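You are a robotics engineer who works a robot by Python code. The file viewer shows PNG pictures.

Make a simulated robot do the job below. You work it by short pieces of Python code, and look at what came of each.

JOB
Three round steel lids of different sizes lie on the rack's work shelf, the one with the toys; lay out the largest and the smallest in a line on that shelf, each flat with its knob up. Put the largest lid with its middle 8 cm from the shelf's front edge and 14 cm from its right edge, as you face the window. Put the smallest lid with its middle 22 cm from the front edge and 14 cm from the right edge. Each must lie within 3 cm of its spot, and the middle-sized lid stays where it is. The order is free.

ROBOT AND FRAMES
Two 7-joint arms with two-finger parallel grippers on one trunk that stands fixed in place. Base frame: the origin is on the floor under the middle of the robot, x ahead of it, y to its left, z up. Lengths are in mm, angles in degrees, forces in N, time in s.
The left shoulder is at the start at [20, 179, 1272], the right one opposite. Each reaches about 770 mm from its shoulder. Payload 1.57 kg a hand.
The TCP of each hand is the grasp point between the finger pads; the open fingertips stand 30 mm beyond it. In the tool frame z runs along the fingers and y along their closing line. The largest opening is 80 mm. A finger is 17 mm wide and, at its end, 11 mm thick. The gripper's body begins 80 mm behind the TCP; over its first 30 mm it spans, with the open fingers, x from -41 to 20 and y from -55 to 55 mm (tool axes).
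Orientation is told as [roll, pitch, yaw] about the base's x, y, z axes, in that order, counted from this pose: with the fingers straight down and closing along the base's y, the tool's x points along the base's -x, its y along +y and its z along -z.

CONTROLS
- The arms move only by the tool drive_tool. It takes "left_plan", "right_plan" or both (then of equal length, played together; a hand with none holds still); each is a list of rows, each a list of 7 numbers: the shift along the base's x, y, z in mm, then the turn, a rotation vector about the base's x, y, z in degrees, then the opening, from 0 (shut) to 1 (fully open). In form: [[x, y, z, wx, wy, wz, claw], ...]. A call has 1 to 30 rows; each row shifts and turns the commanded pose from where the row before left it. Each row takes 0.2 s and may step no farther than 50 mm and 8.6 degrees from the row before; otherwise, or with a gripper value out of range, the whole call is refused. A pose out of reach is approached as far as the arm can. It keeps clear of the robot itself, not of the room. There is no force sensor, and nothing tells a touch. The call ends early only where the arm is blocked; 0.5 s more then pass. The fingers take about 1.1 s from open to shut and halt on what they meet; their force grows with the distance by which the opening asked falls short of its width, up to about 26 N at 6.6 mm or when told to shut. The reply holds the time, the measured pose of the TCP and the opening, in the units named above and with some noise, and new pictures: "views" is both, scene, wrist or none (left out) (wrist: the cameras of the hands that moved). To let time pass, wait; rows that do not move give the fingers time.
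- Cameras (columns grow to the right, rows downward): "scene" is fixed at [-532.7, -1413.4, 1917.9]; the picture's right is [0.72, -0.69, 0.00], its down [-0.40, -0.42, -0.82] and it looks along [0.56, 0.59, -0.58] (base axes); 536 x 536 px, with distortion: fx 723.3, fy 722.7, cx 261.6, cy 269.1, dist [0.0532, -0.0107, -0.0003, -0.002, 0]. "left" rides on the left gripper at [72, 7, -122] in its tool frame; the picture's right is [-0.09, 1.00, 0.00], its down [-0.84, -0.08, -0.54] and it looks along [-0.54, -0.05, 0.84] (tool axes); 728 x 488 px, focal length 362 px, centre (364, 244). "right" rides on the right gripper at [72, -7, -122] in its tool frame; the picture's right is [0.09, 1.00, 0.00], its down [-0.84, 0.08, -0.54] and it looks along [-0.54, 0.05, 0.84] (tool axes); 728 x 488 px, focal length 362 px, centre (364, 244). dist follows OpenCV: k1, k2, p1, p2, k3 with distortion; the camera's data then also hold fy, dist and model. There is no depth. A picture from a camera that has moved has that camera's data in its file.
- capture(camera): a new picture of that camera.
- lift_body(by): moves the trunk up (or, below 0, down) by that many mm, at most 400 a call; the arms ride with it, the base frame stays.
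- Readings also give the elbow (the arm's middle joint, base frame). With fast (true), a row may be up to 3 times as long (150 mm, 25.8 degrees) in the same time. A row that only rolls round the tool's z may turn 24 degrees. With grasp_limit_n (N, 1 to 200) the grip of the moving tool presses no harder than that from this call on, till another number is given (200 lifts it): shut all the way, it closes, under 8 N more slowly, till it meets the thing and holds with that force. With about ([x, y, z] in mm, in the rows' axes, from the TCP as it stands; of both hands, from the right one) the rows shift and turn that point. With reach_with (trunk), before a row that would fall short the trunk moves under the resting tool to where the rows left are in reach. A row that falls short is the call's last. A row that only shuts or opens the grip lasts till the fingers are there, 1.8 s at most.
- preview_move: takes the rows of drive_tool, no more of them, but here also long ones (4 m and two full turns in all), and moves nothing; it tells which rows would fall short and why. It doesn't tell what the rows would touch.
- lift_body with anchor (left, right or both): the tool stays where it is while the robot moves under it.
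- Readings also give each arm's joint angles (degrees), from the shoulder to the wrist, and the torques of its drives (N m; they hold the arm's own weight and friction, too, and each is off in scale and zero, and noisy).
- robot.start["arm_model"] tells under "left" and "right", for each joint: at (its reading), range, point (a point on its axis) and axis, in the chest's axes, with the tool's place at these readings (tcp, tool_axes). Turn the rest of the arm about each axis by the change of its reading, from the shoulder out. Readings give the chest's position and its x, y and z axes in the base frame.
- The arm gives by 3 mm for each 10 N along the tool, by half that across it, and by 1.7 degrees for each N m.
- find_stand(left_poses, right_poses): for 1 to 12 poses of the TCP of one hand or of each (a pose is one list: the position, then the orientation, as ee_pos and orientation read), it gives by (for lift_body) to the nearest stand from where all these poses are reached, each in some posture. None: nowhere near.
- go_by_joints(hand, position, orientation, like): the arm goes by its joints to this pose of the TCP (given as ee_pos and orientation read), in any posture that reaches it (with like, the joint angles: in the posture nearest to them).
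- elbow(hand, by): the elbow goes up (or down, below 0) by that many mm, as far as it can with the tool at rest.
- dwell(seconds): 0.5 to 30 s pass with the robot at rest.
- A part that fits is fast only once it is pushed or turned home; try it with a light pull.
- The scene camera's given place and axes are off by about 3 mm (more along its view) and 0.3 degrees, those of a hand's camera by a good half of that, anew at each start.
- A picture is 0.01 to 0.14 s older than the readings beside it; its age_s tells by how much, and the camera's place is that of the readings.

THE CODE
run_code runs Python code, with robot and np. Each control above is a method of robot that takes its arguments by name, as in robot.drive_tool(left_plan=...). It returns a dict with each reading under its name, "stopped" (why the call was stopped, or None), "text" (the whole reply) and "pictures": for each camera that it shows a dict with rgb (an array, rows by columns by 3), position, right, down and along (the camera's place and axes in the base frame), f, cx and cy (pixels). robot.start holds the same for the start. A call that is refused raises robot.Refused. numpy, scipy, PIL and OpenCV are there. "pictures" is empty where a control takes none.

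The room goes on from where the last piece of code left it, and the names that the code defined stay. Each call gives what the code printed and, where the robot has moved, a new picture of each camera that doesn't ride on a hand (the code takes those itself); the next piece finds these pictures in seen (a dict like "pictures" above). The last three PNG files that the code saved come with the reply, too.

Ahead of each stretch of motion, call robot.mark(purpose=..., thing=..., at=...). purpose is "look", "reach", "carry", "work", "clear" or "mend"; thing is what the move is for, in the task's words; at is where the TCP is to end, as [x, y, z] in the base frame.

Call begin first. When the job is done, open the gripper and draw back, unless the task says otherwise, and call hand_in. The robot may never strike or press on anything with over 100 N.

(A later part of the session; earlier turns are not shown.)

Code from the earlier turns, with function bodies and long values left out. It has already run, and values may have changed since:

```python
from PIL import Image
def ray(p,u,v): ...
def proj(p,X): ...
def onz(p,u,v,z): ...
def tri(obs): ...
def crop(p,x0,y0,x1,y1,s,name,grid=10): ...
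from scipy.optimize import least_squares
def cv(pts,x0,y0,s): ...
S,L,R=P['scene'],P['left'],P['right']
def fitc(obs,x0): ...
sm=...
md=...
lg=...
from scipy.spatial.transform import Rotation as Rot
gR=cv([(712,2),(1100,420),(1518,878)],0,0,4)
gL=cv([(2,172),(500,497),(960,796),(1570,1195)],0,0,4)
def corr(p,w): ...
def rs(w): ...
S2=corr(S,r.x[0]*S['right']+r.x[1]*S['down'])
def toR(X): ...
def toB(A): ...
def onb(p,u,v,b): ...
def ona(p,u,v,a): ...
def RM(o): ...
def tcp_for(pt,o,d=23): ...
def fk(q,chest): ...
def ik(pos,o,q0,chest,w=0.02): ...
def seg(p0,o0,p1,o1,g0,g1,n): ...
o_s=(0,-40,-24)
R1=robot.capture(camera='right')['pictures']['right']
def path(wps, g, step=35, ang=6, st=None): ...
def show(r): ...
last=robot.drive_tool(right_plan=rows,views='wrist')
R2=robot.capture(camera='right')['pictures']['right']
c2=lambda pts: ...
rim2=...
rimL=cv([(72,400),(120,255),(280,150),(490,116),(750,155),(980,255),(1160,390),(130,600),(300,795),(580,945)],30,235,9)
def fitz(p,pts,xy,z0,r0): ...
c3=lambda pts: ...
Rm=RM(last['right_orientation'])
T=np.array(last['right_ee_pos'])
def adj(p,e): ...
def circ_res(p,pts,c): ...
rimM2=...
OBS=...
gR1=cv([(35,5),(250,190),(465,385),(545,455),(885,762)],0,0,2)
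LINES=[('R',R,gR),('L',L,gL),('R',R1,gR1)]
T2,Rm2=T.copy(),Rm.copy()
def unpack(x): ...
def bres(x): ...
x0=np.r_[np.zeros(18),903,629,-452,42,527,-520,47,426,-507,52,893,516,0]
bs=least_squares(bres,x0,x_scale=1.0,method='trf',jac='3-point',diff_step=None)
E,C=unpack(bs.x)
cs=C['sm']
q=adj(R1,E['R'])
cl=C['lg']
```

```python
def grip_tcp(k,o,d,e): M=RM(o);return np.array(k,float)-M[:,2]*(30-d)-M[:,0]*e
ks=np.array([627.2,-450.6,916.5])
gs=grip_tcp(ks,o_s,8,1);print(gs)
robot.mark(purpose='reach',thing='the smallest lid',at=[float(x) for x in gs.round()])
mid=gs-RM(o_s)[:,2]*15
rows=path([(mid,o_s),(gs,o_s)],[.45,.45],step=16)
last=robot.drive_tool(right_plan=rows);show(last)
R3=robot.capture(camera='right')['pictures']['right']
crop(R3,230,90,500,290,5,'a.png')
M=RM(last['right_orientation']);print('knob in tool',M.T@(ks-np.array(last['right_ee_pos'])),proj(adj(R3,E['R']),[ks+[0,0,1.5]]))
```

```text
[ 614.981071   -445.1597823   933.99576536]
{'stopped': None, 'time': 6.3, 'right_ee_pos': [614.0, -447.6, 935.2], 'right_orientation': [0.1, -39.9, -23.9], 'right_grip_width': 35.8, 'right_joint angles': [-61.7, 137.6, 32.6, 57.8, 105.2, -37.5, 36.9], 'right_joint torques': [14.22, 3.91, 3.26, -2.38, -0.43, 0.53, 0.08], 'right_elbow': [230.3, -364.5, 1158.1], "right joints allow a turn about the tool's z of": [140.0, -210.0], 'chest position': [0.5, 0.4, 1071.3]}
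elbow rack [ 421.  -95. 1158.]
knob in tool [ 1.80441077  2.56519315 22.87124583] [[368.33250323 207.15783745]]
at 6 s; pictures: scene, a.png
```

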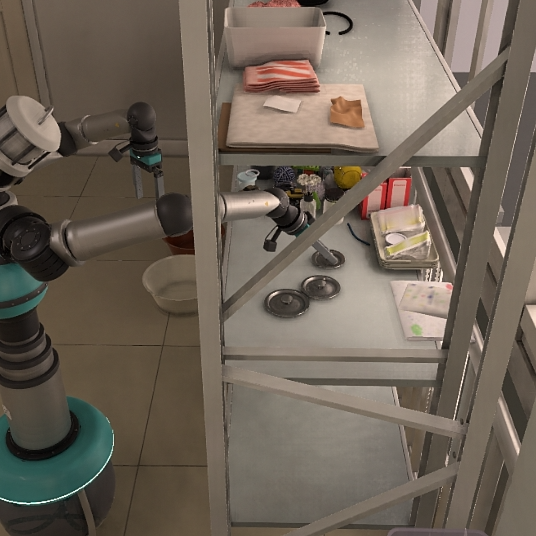

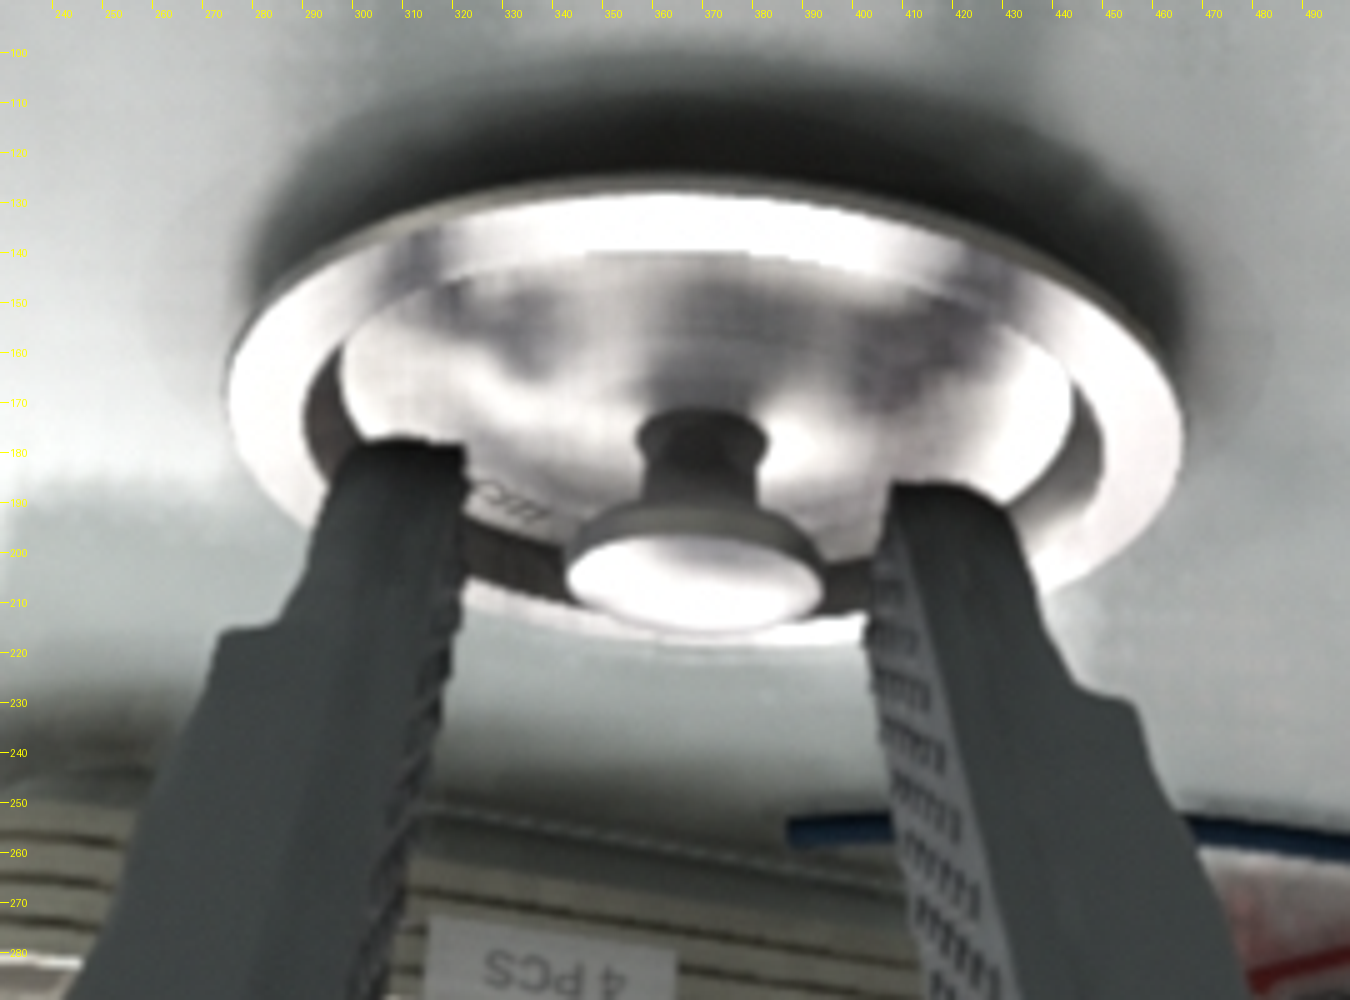

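```python
d=M[:,1]*2.0+np.array([0,0,-0.7])
last=robot.drive_tool(right_plan=[[*map(float,d),0,0,0,0.36],[0,0,0,0,0,0,0]],grasp_limit_n=16);show(last)
R4=robot.capture(camera='right')['pictures']['right']
crop(R4,230,90,500,290,5,'a.png')
```

```text
{'stopped': None, 'time': 7.1, 'right_ee_pos': [615.3, -444.6, 934.6], 'right_orientation': [0.1, -40.0, -23.9], 'right_grip_width': 22.1, 'right_joint angles': [-61.8, 137.9, 32.4, 58.0, 104.9, -37.3, 37.5], 'right_joint torques': [13.66, 3.49, 3.54, -2.66, -0.32, 0.4, 0.01], 'right_elbow': [231.8, -363.2, 1159.5], "right joints allow a turn about the tool's z of": [140.0, -210.0], 'chest position': [0.6, 0.4, 1071.3]}
elbow rack [ 421.  -93. 1160.]
at 7 s; pictures: scene, a.png
```

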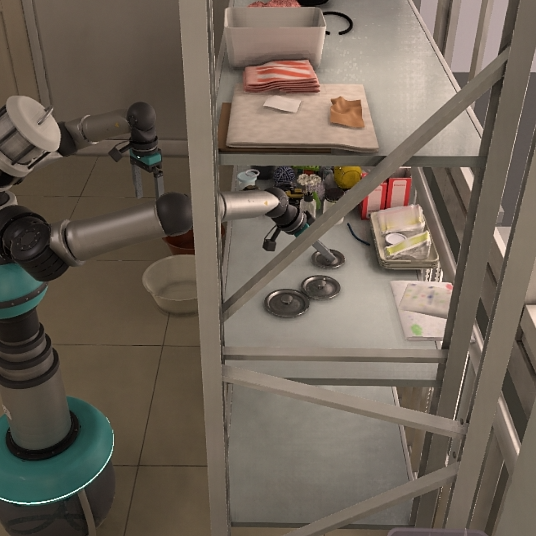

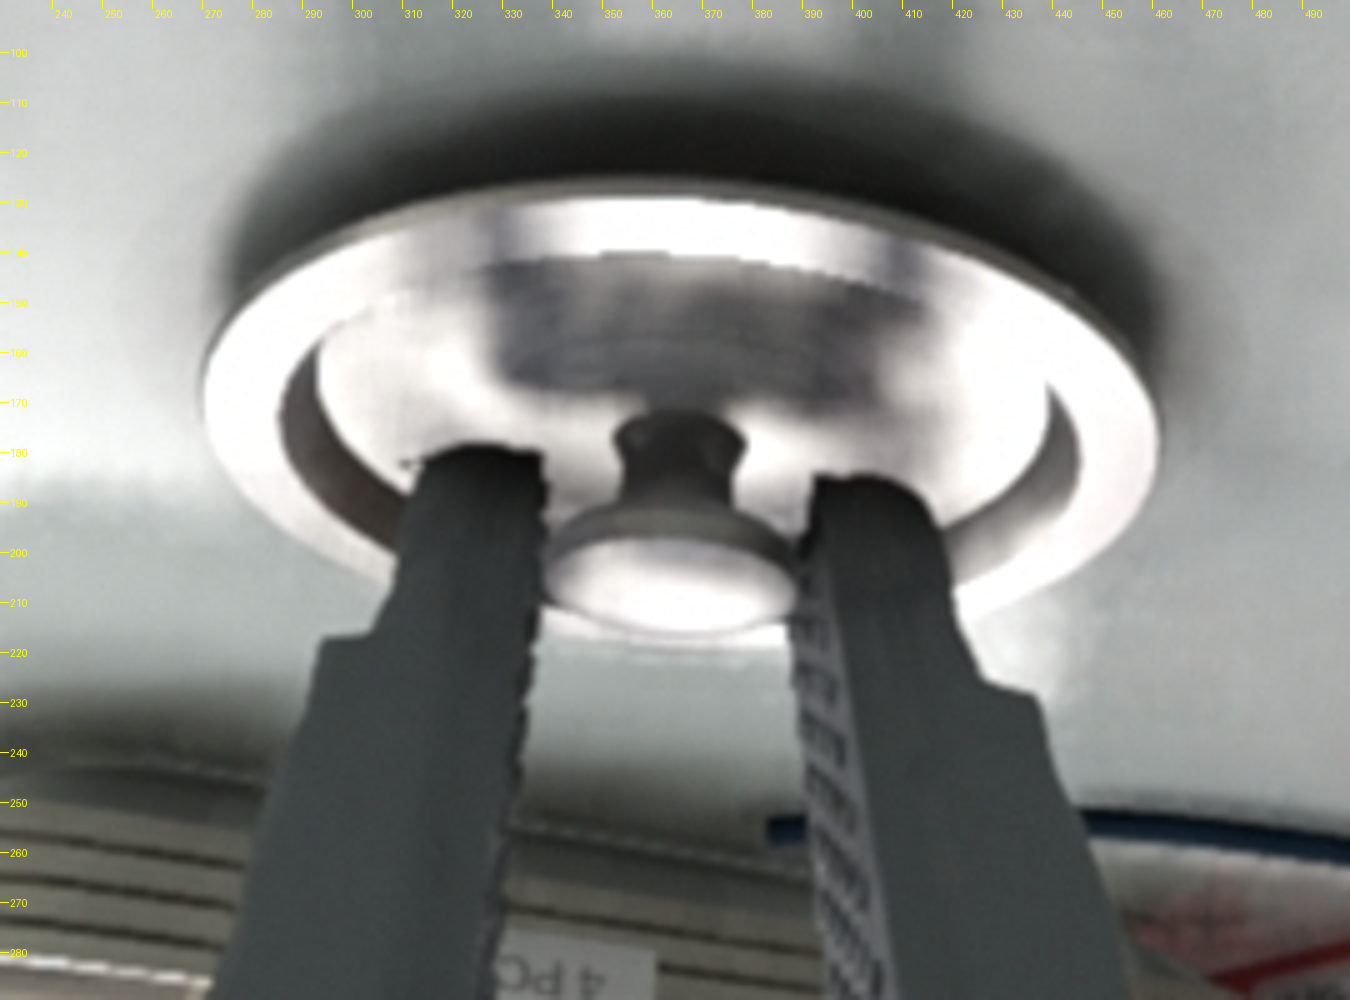

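```python
Tg=np.array(last['right_ee_pos']);Mg=RM(last['right_orientation']);k_tool=Mg.T@(ks-Tg)
o_p=(0,-40,-52)
kt=toB([724,-156,916.5]);ps=kt-RM(o_p)@k_tool;print(k_tool,ps)
robot.mark(purpose='carry',thing='the smallest lid',at=[float(x) for x in ps.round()])
rows=[[0,0,10,0,0,0,0],[-2,0,20,0,0,0,0],[-8,-5,20,0,0,0,0]]
print(robot.preview_move(right_plan=rows)['text'])
last=robot.drive_tool(right_plan=rows);show(last)
R5=robot.capture(camera='right')['pictures']['right']
Image.fromarray(R5['rgb']).resize((1456,976),Image.BICUBIC).save('r.png')
```

```text
[ 1.43804294 -0.70347021 22.420017  ] [ 393.9967216  -611.3326778   934.59908562]
every row is in reach
{'stopped': None, 'time': 8.2, 'right_ee_pos': [604.4, -449.7, 982.4], 'right_orientation': [0.1, -40.0, -23.9], 'right_grip_width': 21.4, 'right_joint angles': [-54.8, 136.1, 33.0, 59.9, 105.5, -43.2, 34.7], 'right_joint torques': [13.07, 5.24, 3.8, -2.96, -0.38, 0.49, 0.07], 'right_elbow': [214.4, -369.6, 1178.6], "right joints allow a turn about the tool's z of": [140.0, -200.0], 'chest position': [0.8, 0.4, 1071.3]}
elbow rack [ 413. -110. 1179.]
at 8 s; pictures: scene, r.png
```

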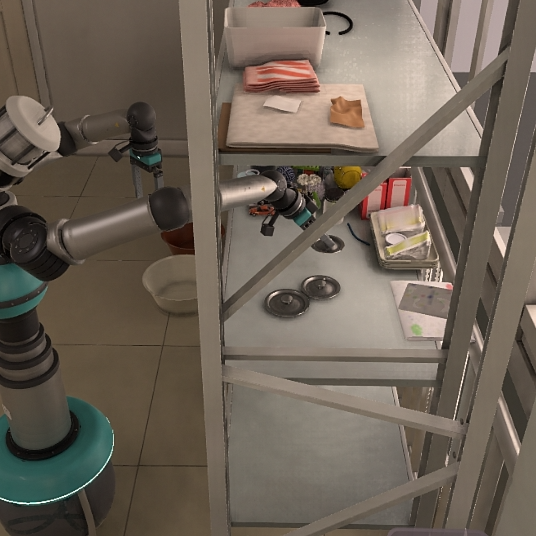

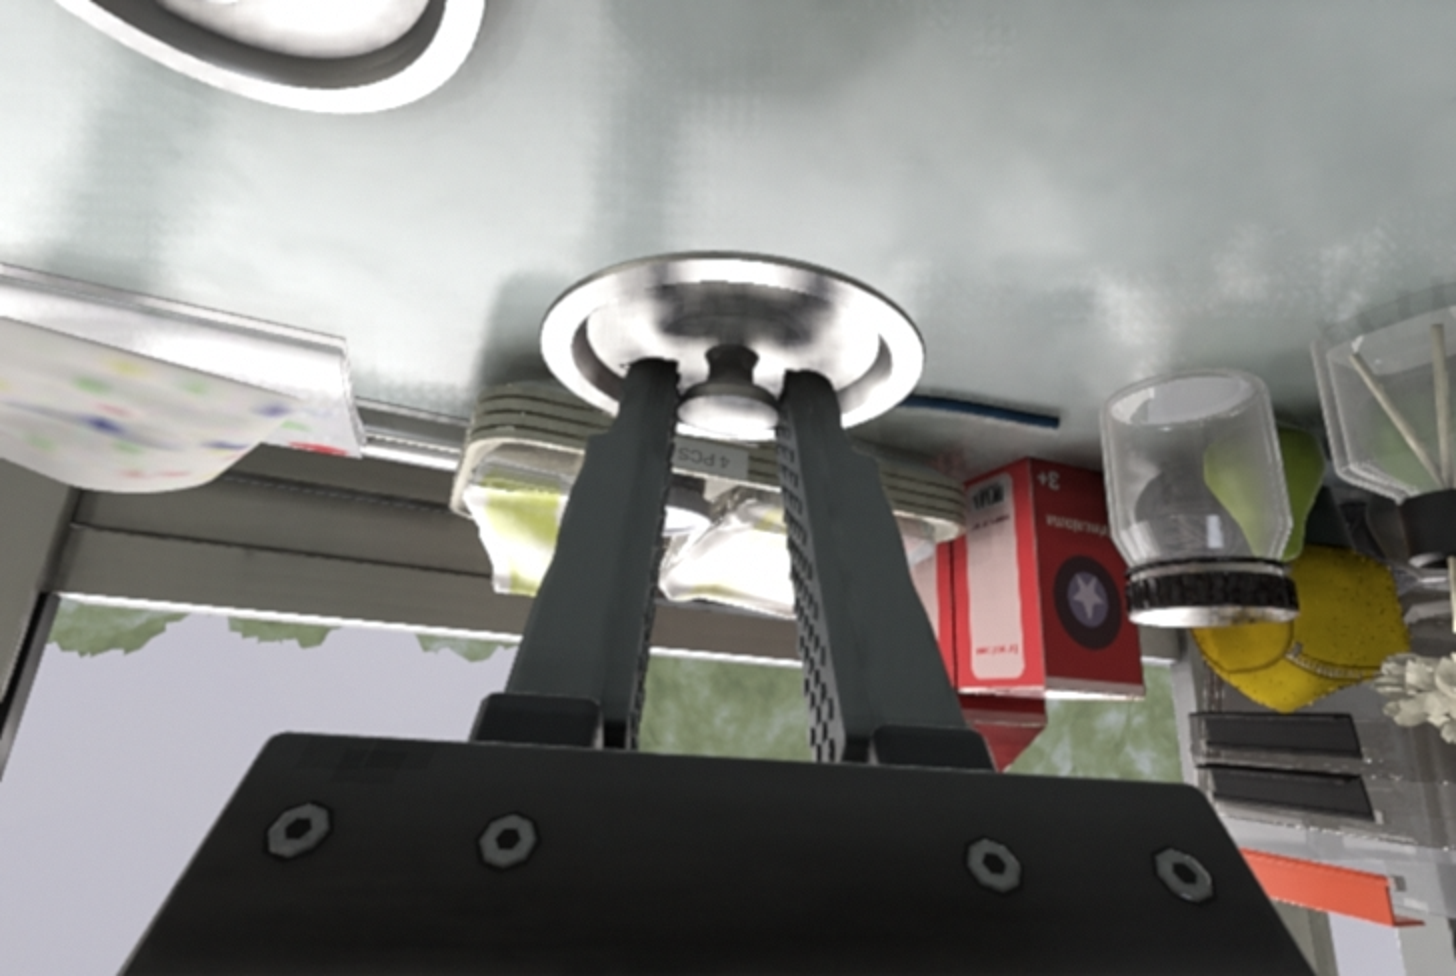

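```python
w1=ps+toB([0,25,46]);w2=ps+[0,0,12]
rows=path([(w1,(0,-40,-50)),(ps+toB([0,4,28]),o_p),(w2,o_p)],[0,0,0],step=32)
print(len(rows),robot.preview_move(right_plan=rows)['text'])
last=robot.drive_tool(right_plan=rows);show(last)
R6=robot.capture(camera='right')['pictures']['right']
Image.fromarray(R6['rgb']).resize((1456,976),Image.BICUBIC).save('r.png')
print(toR(np.array(last['right_ee_pos'])+RM(last['right_orientation'])@k_tool))
```

```text
10 every row is in reach
{'stopped': None, 'time': 10.6, 'right_ee_pos': [394.3, -608.9, 946.0], 'right_orientation': [0.1, -40.1, -52.3], 'right_grip_width': 21.4, 'right_joint angles': [-1.2, 108.6, -12.4, 89.9, 72.9, -53.8, 63.9], 'right_joint torques': [6.29, 12.84, 5.71, -1.08, -0.53, 0.2, 0.06], 'right_elbow': [50.9, -458.6, 1159.0], "right joints allow a turn about the tool's z of": [220.0, -240.0], 'chest position': [0.6, 0.3, 1071.6]}
elbow rack [ 360. -288. 1159.]
[ 722.519006   -154.09937057  927.92325871]
at 11 s; pictures: scene, r.png
```

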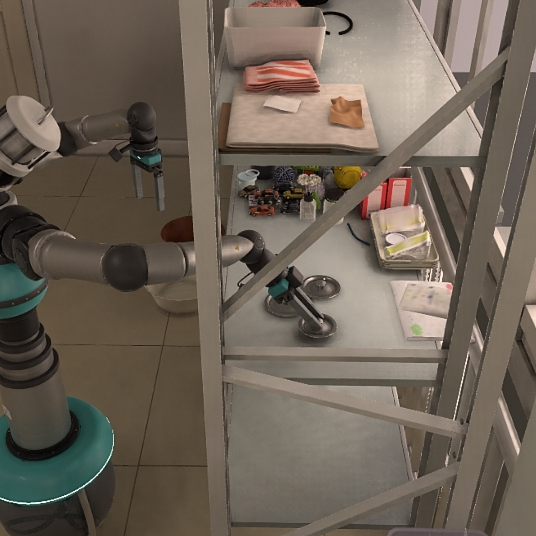

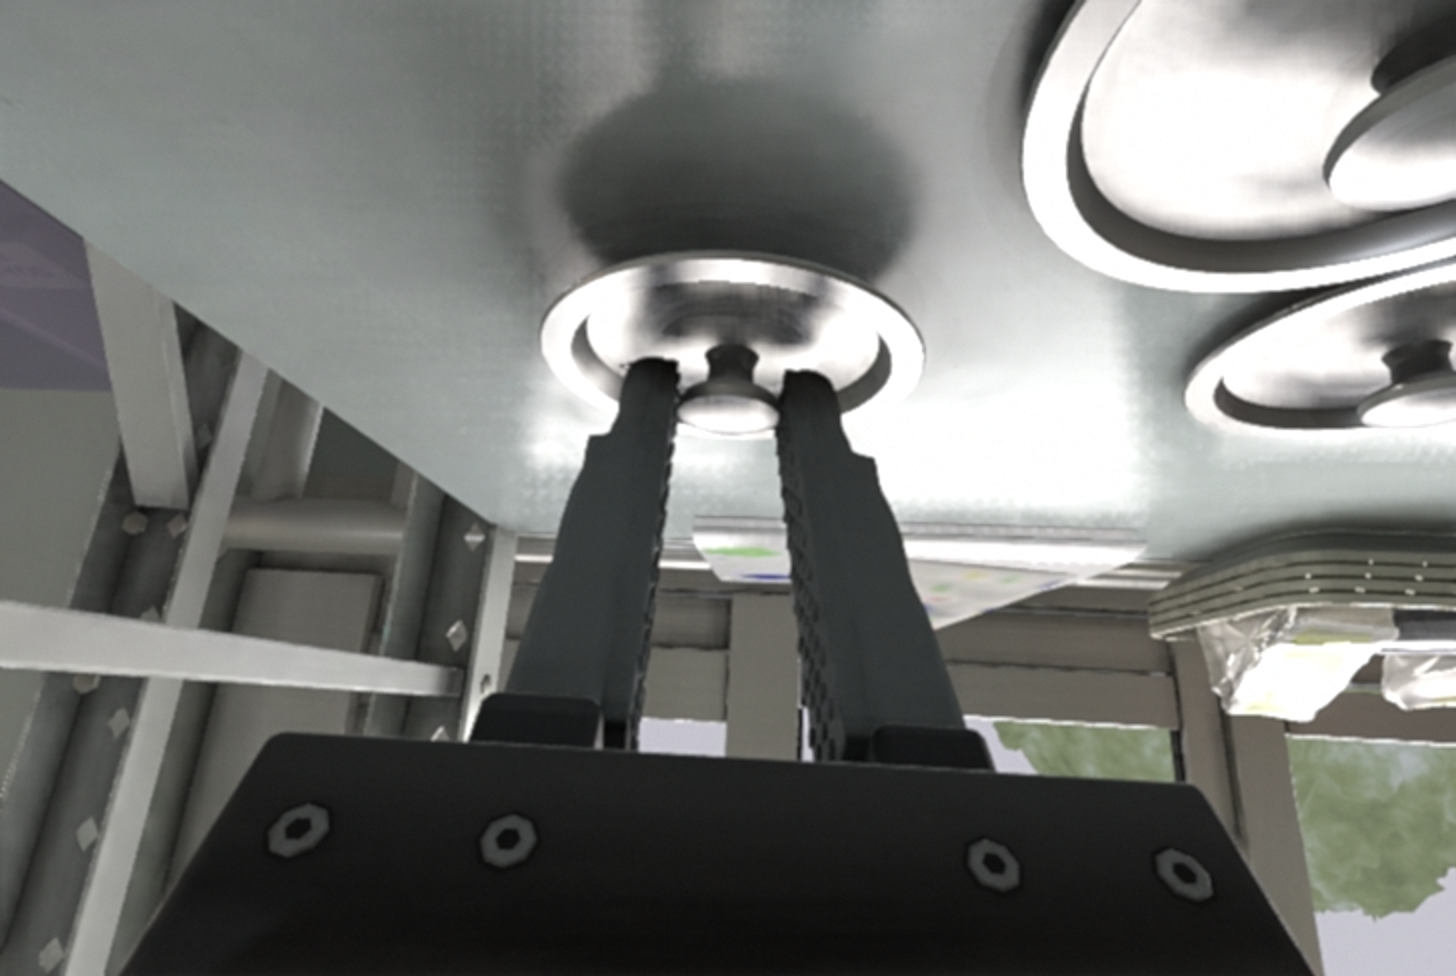

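```python
q=adj(R6,E['R'])
for z in(899,900,901):print([toR(onz(q,*u,z)).round() for u in cv([(2,181),(85,238),(250,355),(495,525)],0,0,2)])
rimL6=cv([(1074,3),(1040,70),(1022,160),(1040,225),(1100,272),(1220,294),(1350,280),(1450,251)],0,0,2)
print([np.linalg.norm(onz(q,*u,907.2)[:2]-C['lg'][:2]).round(1) for u in rimL6])
print(fitc([(q,rimL6),(adj(R1,E['R']),rimL),(adj(R,E['R']),lg[2][1])],C['lg']))
```

```text
[array([ 691., -300.,  899.]), array([ 709., -300.,  899.]), array([ 765., -301.,  899.]), array([ 968., -302.,  899.])]
[array([ 690., -298.,  900.]), array([ 708., -298.,  900.]), array([ 763., -299.,  900.]), array([ 963., -300.,  900.])]
[array([ 689., -297.,  901.]), array([ 706., -296.,  901.]), array([ 761., -298.,  901.]), array([ 959., -298.,  901.])]
[np.float64(52.3), np.float64(52.1), np.float64(51.8), np.float64(52.1), np.float64(52.3), np.float64(52.6), np.float64(51.8), np.float64(49.3)]
(array([ 424.6, -505.7,  907.2,   51.7]), np.float64(0.78))
at 11 s; pictures: none, as the robot has not moved
```

```python
d=toB([1.5,-3,-8.5])
last=robot.drive_tool(right_plan=[[*map(float,d),0,0,0,0],[0,0,-3.8,0,0,0,0]]);show(last)
R7=robot.capture(camera='right')['pictures']['right']
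crop(R7,230,90,500,290,5,'a.png')
print(toR(np.array(last['right_ee_pos'])+RM(last['right_orientation'])@k_tool))
```

```text
{'stopped': None, 'time': 11.4, 'right_ee_pos': [394.0, -613.2, 932.9], 'right_orientation': [0.1, -39.9, -52.2], 'right_grip_width': 21.4, 'right_joint angles': [-2.2, 107.2, -12.6, 89.4, 71.3, -52.8, 64.4], 'right_joint torques': [6.79, 12.94, 5.56, -1.1, -0.54, 0.24, 0.04], 'right_elbow': [50.8, -456.7, 1154.2], "right joints allow a turn about the tool's z of": [110.0, -240.0], 'chest position': [0.7, 0.3, 1071.6]}
elbow rack [ 359. -287. 1154.]
[ 725.28883936 -157.32118935  914.77679642]
at 11 s; pictures: scene, a.png
```

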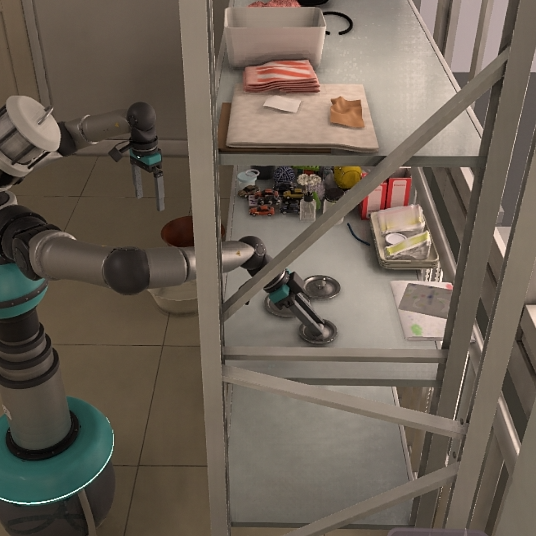

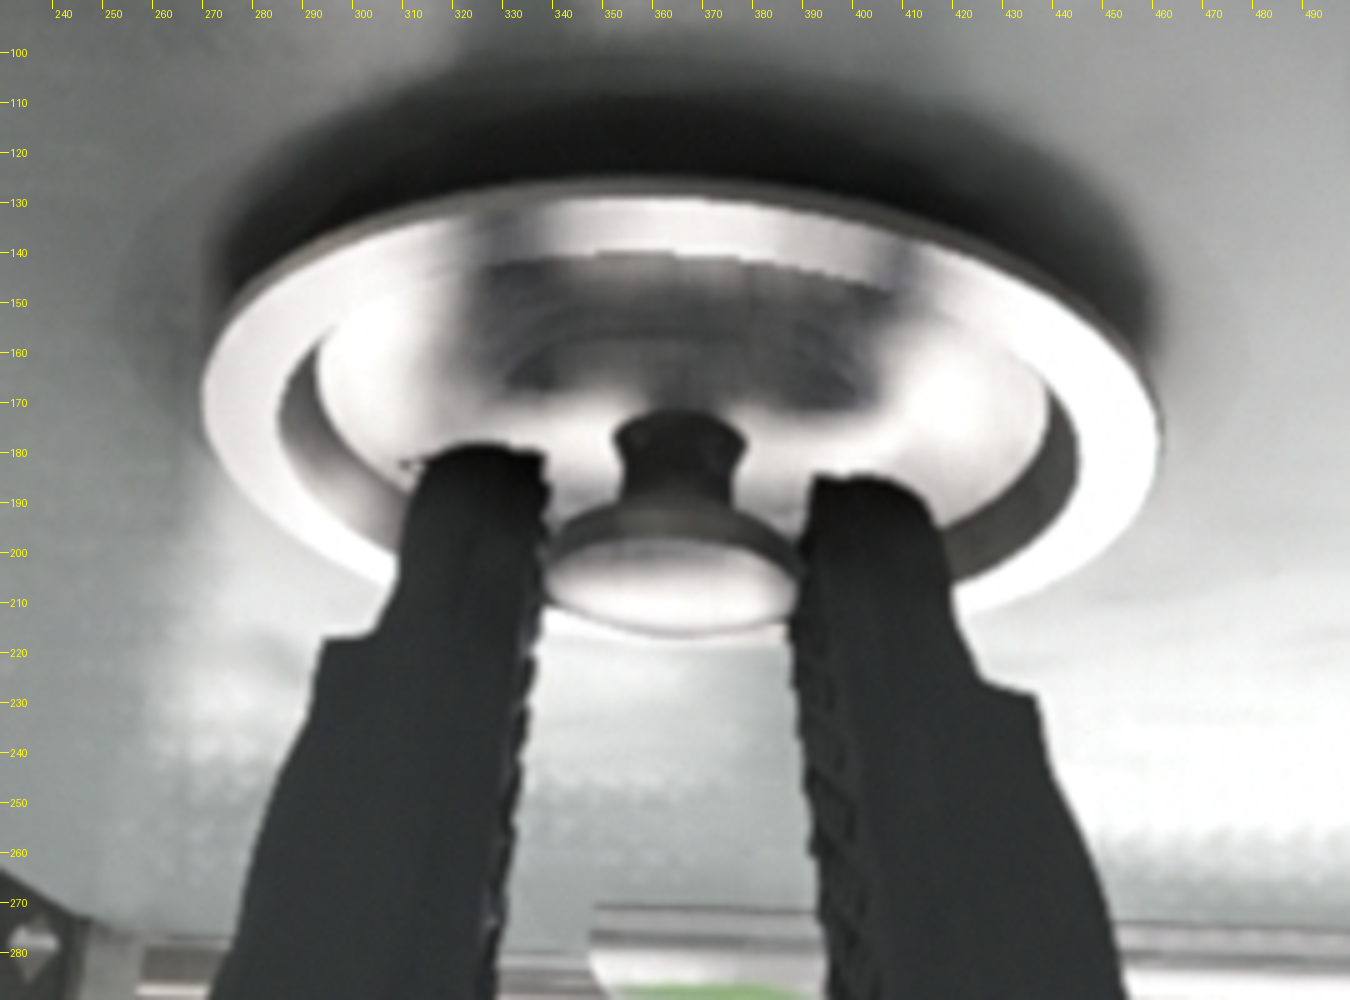

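```python
T=np.array(last['right_ee_pos']);M=RM(last['right_orientation'])
up1=-M[:,2]*20+[0,0,18]
robot.mark(purpose='clear',thing='the smallest lid',at=[float(x) for x in (T+up1).round()])
last=robot.drive_tool(right_plan=[[0,0,0,0,0,0,.45],[*map(float,up1*.4),0,0,0,.45],[*map(float,up1*.6),0,0,0,.45]]);show(last)
o_l=(0,-20,-45);kl=np.array([424.8,-505.5,916.5]);gl=grip_tcp(kl,o_l,8,0)
robot.mark(purpose='reach',thing='the largest lid',at=[float(x) for x in gl.round()])
prel=gl-RM(o_l)[:,2]*36
rows=path([(prel,o_l)],[.55],step=30,ang=5)
pv=robot.preview_move(right_plan=rows)['text'];print(len(rows),pv)
if pv=='every row is in reach' and last['stopped'] is None:
    last=robot.drive_tool(right_plan=rows);show(last)
R8=robot.capture(camera='right')['pictures']['right']
Image.fromarray(R8['rgb']).resize((1456,976),Image.BICUBIC).save('r.png')
print(prel,proj(adj(R8,E['R']),[kl+[0,0,1.5]])*2)
```

```text
{'stopped': None, 'time': 12.7, 'right_ee_pos': [386.3, -603.4, 967.7], 'right_orientation': [0.1, -39.9, -52.3], 'right_grip_width': 36.0, 'right_joint angles': [4.5, 110.9, -15.9, 92.3, 75.1, -55.6, 63.2], 'right_joint torques': [6.12, 12.15, 5.12, -1.25, -0.56, 0.22, 0.03], 'right_elbow': [37.6, -454.0, 1167.8], "right joints allow a turn about the tool's z of": [110.0, -240.0], 'chest position': [0.7, 0.3, 1071.6]}
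elbow rack [ 348. -294. 1168.]
5 every row is in reach
{'stopped': None, 'time': 14.6, 'right_ee_pos': [409.6, -491.4, 970.6], 'right_orientation': [-0.2, -20.2, -44.8], 'right_grip_width': 43.8, 'right_joint angles': [-18.0, 118.3, 9.5, 89.6, 100.8, -68.0, 53.6], 'right_joint torques': [8.4, 9.99, 5.02, -1.64, -0.4, 0.15, 0.06], 'right_elbow': [90.6, -433.3, 1199.0], "right joints allow a turn about the tool's z of": [120.0, -220.0], 'chest position': [0.5, 0.4, 1071.8]}
elbow rack [ 370. -242. 1199.]
[ 410.77300377 -491.47300377  971.00217201] [[726.33105805 353.23150945]]
at 15 s; pictures: scene, r.png
```

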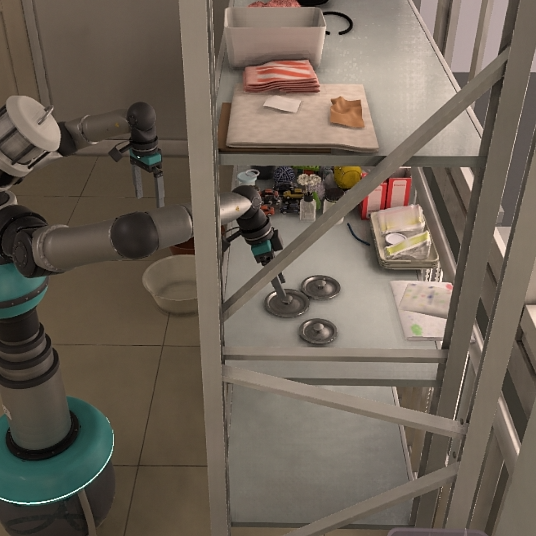

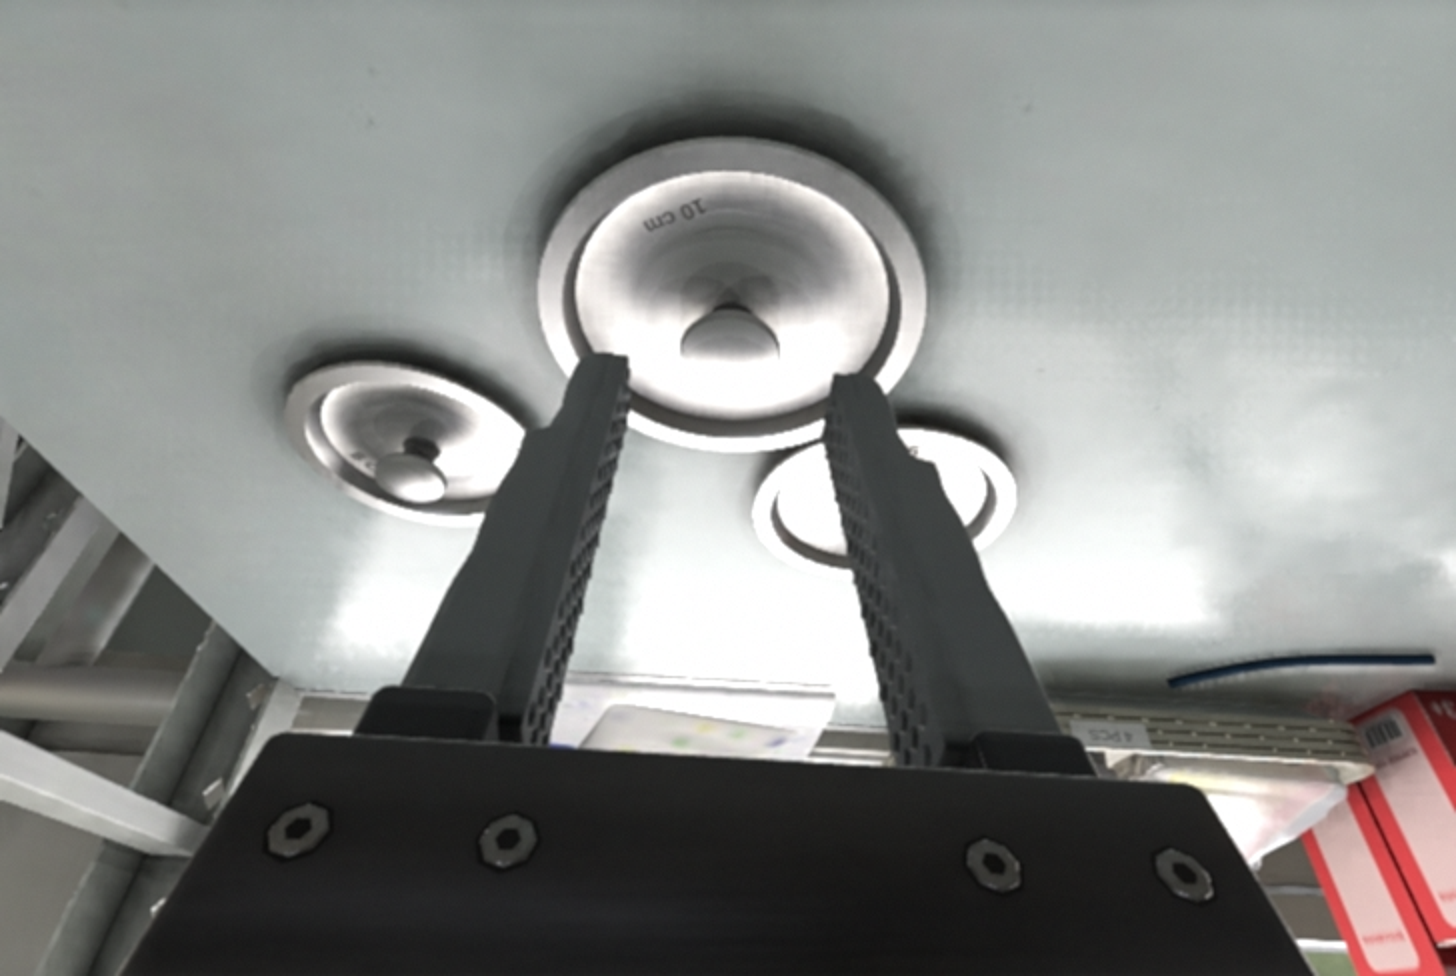

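```python
q8=adj(R8,E['R'])
rimL8=cv([(538,295),(565,205),(640,152),(730,136),(830,160),(900,220),(927,300),(900,378),(800,440),(730,451),(650,436)],0,0,2)
cl=fitc([(q8,rimL8),(q,rimL6[:-1]),(adj(R1,E['R']),rimL)],C['lg']);print(cl)
print(fitz(q8,cv([(682,352),(695,322),(730,309),(765,325),(779,355)],0,0,2),cl[0][:2],917,12))
crop(R8,320,135,410,205,12,'a.png')
```

```text
(array([ 425. , -505.6,  907.1,   52.1]), np.float64(0.62))
(array([915.9,  12.8]), np.float64(0.58))
at 15 s; pictures: a.png
```

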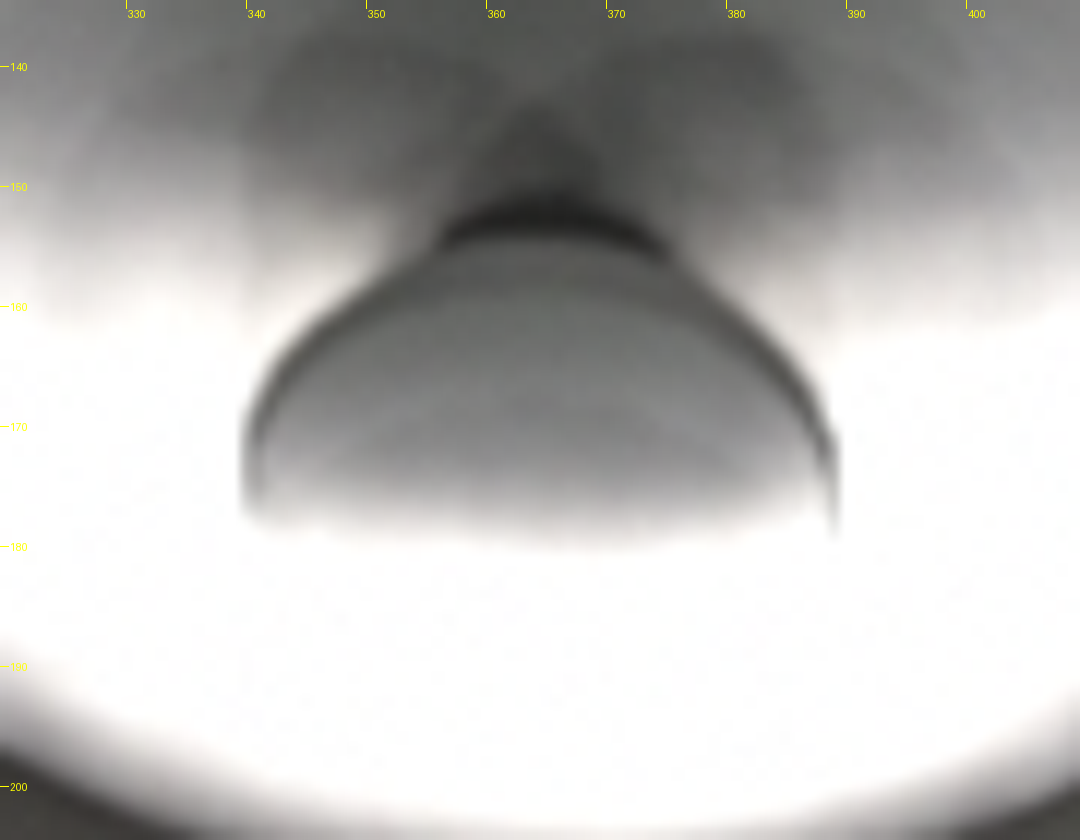

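```python
kl=np.array([425.,-505.6,917.]);gl=grip_tcp(kl,o_l,8,0)
d=gl-np.array(last['right_ee_pos'])
last=robot.drive_tool(right_plan=[[*map(float,d*f),0,0,0,.5] for f in(.45,.35,.2)]);show(last)
R9=robot.capture(camera='right')['pictures']['right']
crop(R9,220,50,510,290,5,'a.png')
M=RM(last['right_orientation']);print('knob in tool',M.T@(kl-np.array(last['right_ee_pos'])))
```

```text
{'stopped': None, 'time': 15.5, 'right_ee_pos': [420.7, -498.7, 938.7], 'right_orientation': [-0.2, -20.2, -44.9], 'right_grip_width': 40.1, 'right_joint angles': [-25.0, 117.8, 10.8, 87.1, 100.0, -63.1, 53.3], 'right_joint torques': [8.93, 9.18, 4.59, -1.38, -0.45, 0.17, 0.0], 'right_elbow': [107.4, -433.6, 1189.2], "right joints allow a turn about the tool's z of": [120.0, -220.0], 'chest position': [0.7, 0.4, 1071.8]}
elbow rack [ 383. -231. 1189.]
knob in tool [ 0.06350808 -1.77165595 23.10513367]
at 16 s; pictures: scene, a.png
```

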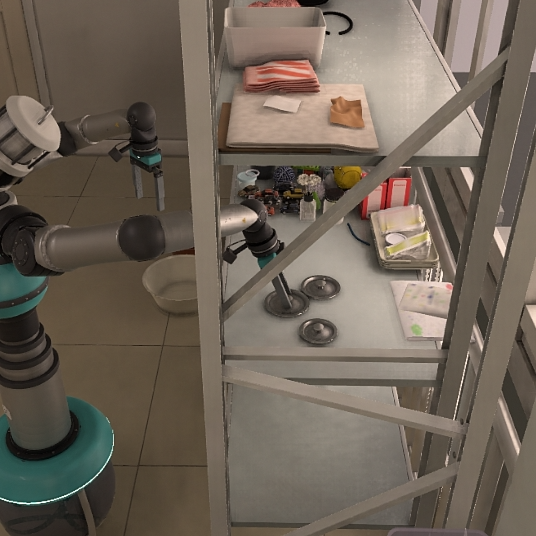

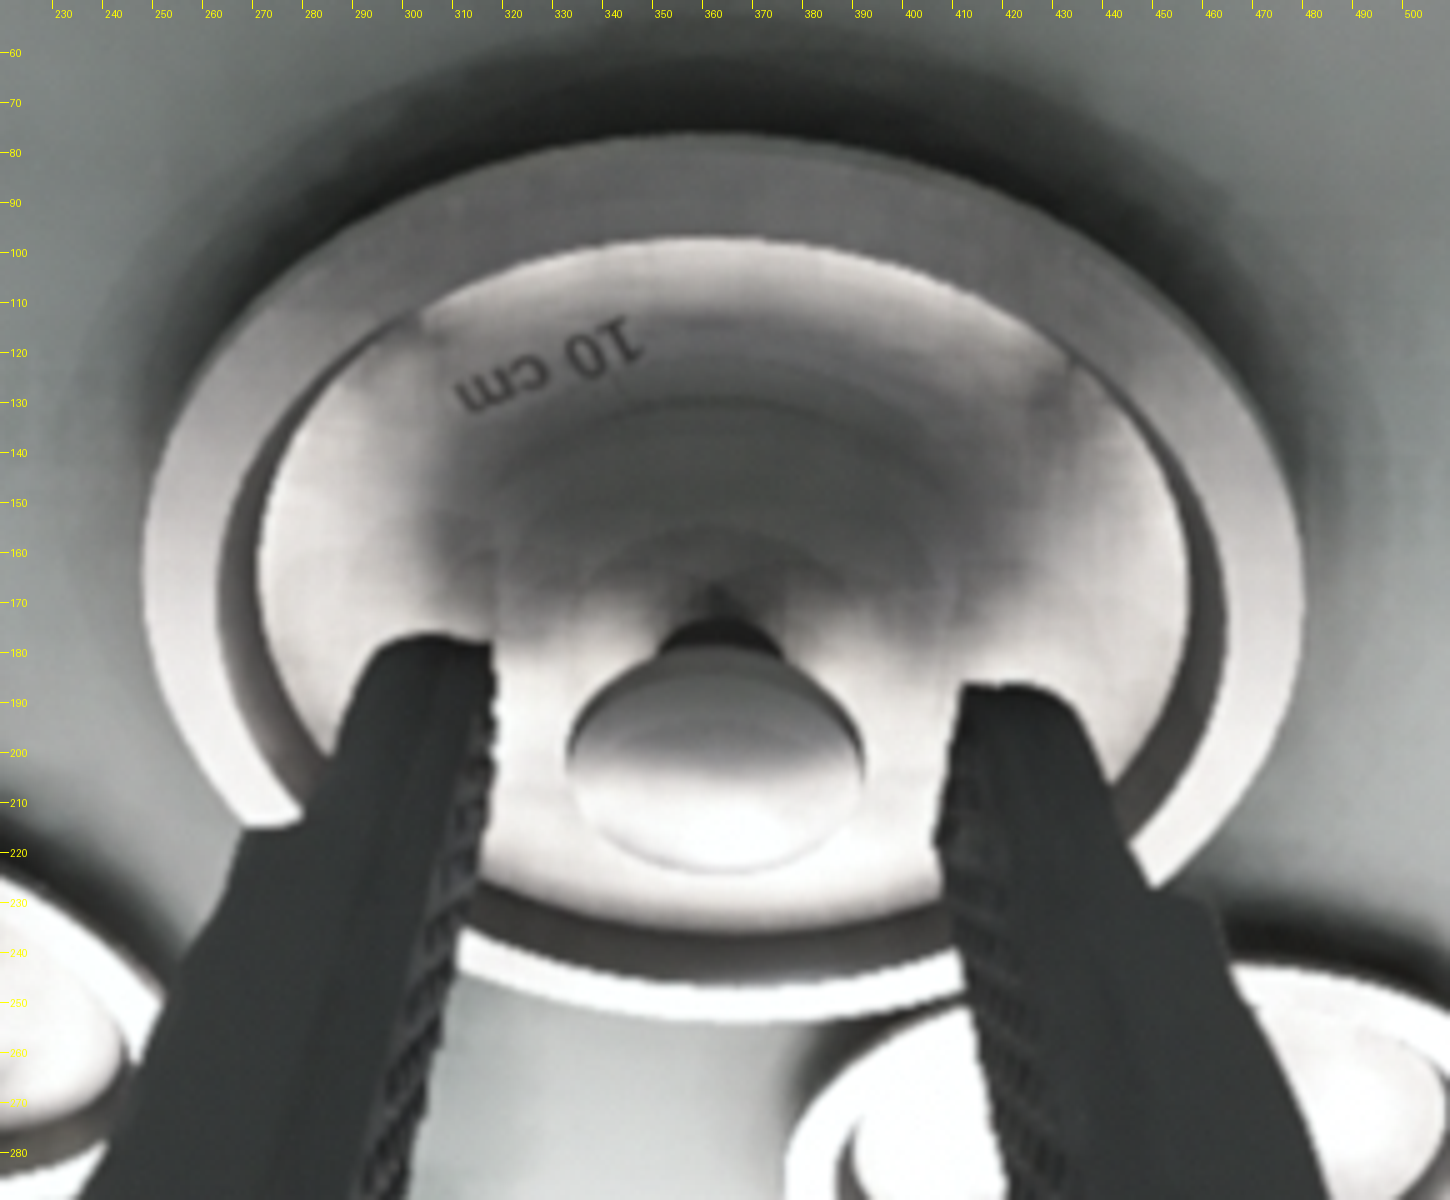

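```python
last=robot.drive_tool(right_plan=[[0,0,-1,0,0,0,0.41],[0,0,0,0,0,0,0]],grasp_limit_n=18);show(last)
R10=robot.capture(camera='right')['pictures']['right']
crop(R10,220,50,510,290,4,'a.png')
```

```text
{'stopped': None, 'time': 16.4, 'right_ee_pos': [420.4, -500.6, 938.0], 'right_orientation': [-0.2, -20.2, -44.9], 'right_grip_width': 25.4, 'right_joint angles': [-25.0, 117.8, 10.7, 87.2, 99.9, -63.0, 53.4], 'right_joint torques': [8.32, 9.61, 4.97, -1.65, -0.41, 0.21, 0.06], 'right_elbow': [104.8, -433.8, 1186.7], "right joints allow a turn about the tool's z of": [120.0, -220.0], 'chest position': [0.6, 0.4, 1071.8]}
elbow rack [ 381. -233. 1187.]
at 16 s; pictures: scene, a.png
```

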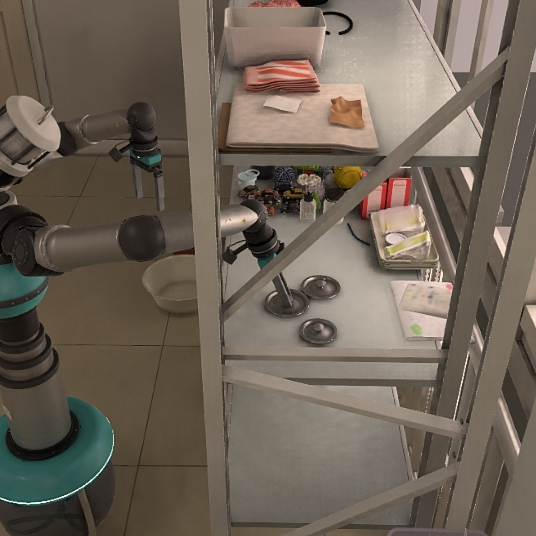

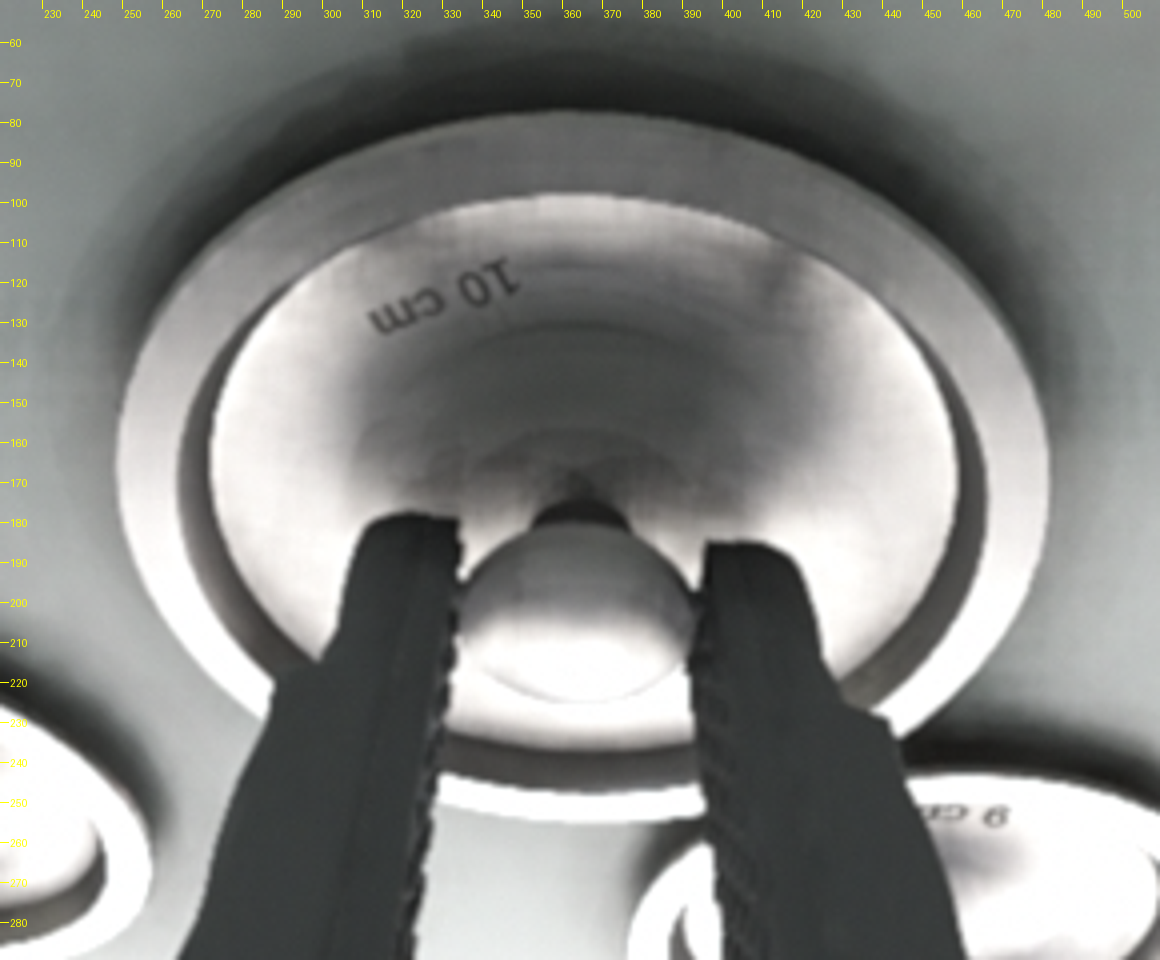

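```python
Tg=np.array(last['right_ee_pos']);Mg=RM(last['right_orientation']);k_tool=Mg.T@(kl-Tg)
o_q=(-0.2,-20.2,-55)
kt=toB([584,-158,917]);pl=kt-RM(o_q)@k_tool;print(k_tool,pl)
robot.mark(purpose='carry',thing='the largest lid',at=[float(x) for x in pl.round()])
o0=last['right_orientation']
rows=path([(Tg+toB([-2,-2,12]),o0),(Tg+toB([-12,-15,28]),o0),(pl+toB([10,14,28]),(-.2,-20.2,-54)),(pl+[0,0,11],o_q)],[0]*4,step=30)
pv=robot.preview_move(right_plan=rows)['text'];print(len(rows),pv)
if pv=='every row is in reach':
    last=robot.drive_tool(right_plan=rows);show(last)
R11=robot.capture(camera='right')['pictures']['right']
Image.fromarray(R11['rgb']).resize((1456,976),Image.BICUBIC).save('r.png')
print(toR(np.array(last['right_ee_pos'])+RM(last['right_orientation'])@k_tool))
```

```text
[ 0.88103328 -0.21771183 22.05303566] [ 297.57560779 -518.9440288   938.        ]
6 every row is in reach
{'stopped': None, 'time': 18.6, 'right_ee_pos': [296.3, -517.5, 949.7], 'right_orientation': [0.1, -20.1, -55.1], 'right_grip_width': 0.1, 'right_joint angles': [25.7, 117.6, -33.4, 108.6, 94.1, -67.8, 62.9], 'right_joint torques': [3.84, 10.08, 5.39, -1.65, -0.33, 0.03, -0.01], 'right_elbow': [-15.2, -444.9, 1193.8], "right joints allow a turn about the tool's z of": [110.0, -230.0], 'chest position': [0.6, 0.4, 1071.8]}
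elbow rack [ 304. -325. 1194.]
[ 582.05892771 -157.77245021  928.68702005]
at 19 s; pictures: scene, r.png
```

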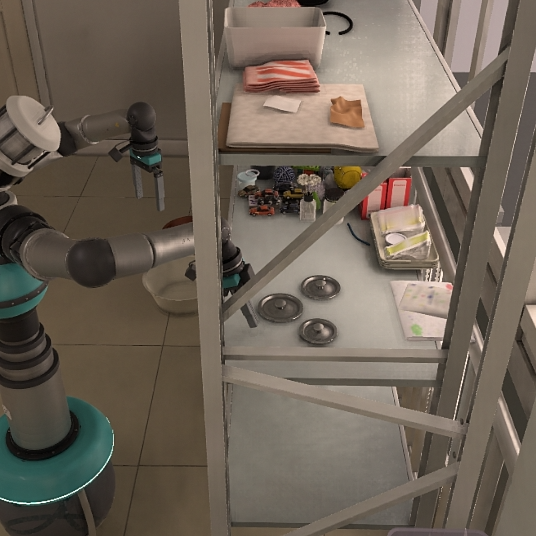

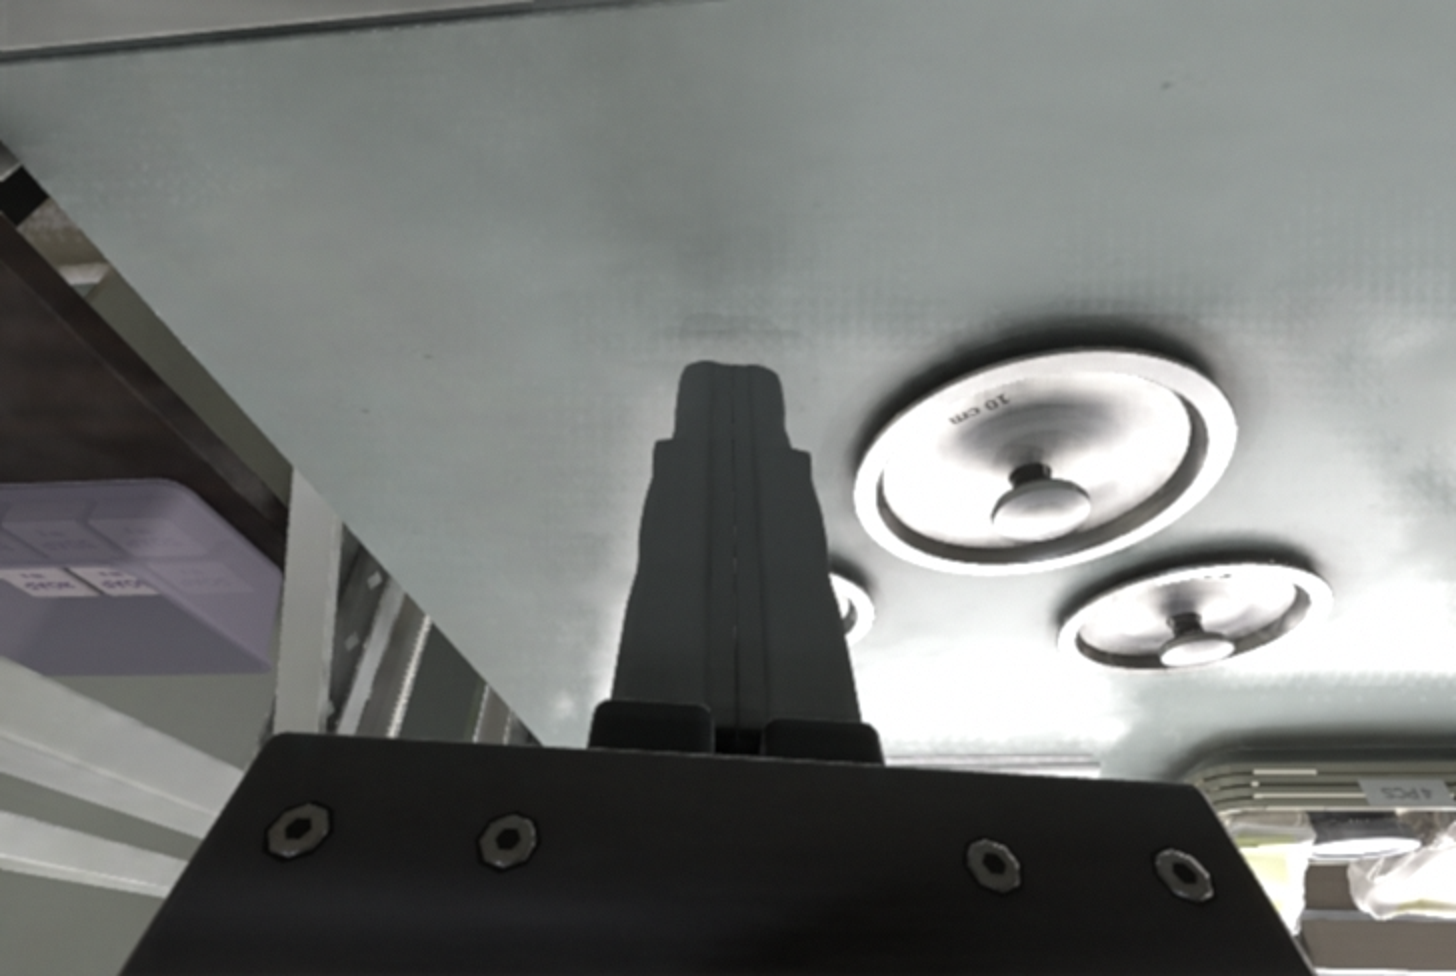

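```python
crop(R11,415,160,630,300,7,'a.png')
crop(R6,600,0,728,160,8,'b.png')
crop(R10,320,160,410,240,12,'c.png')
```

```text
at 19 s; pictures: a.png, b.png, c.png
```

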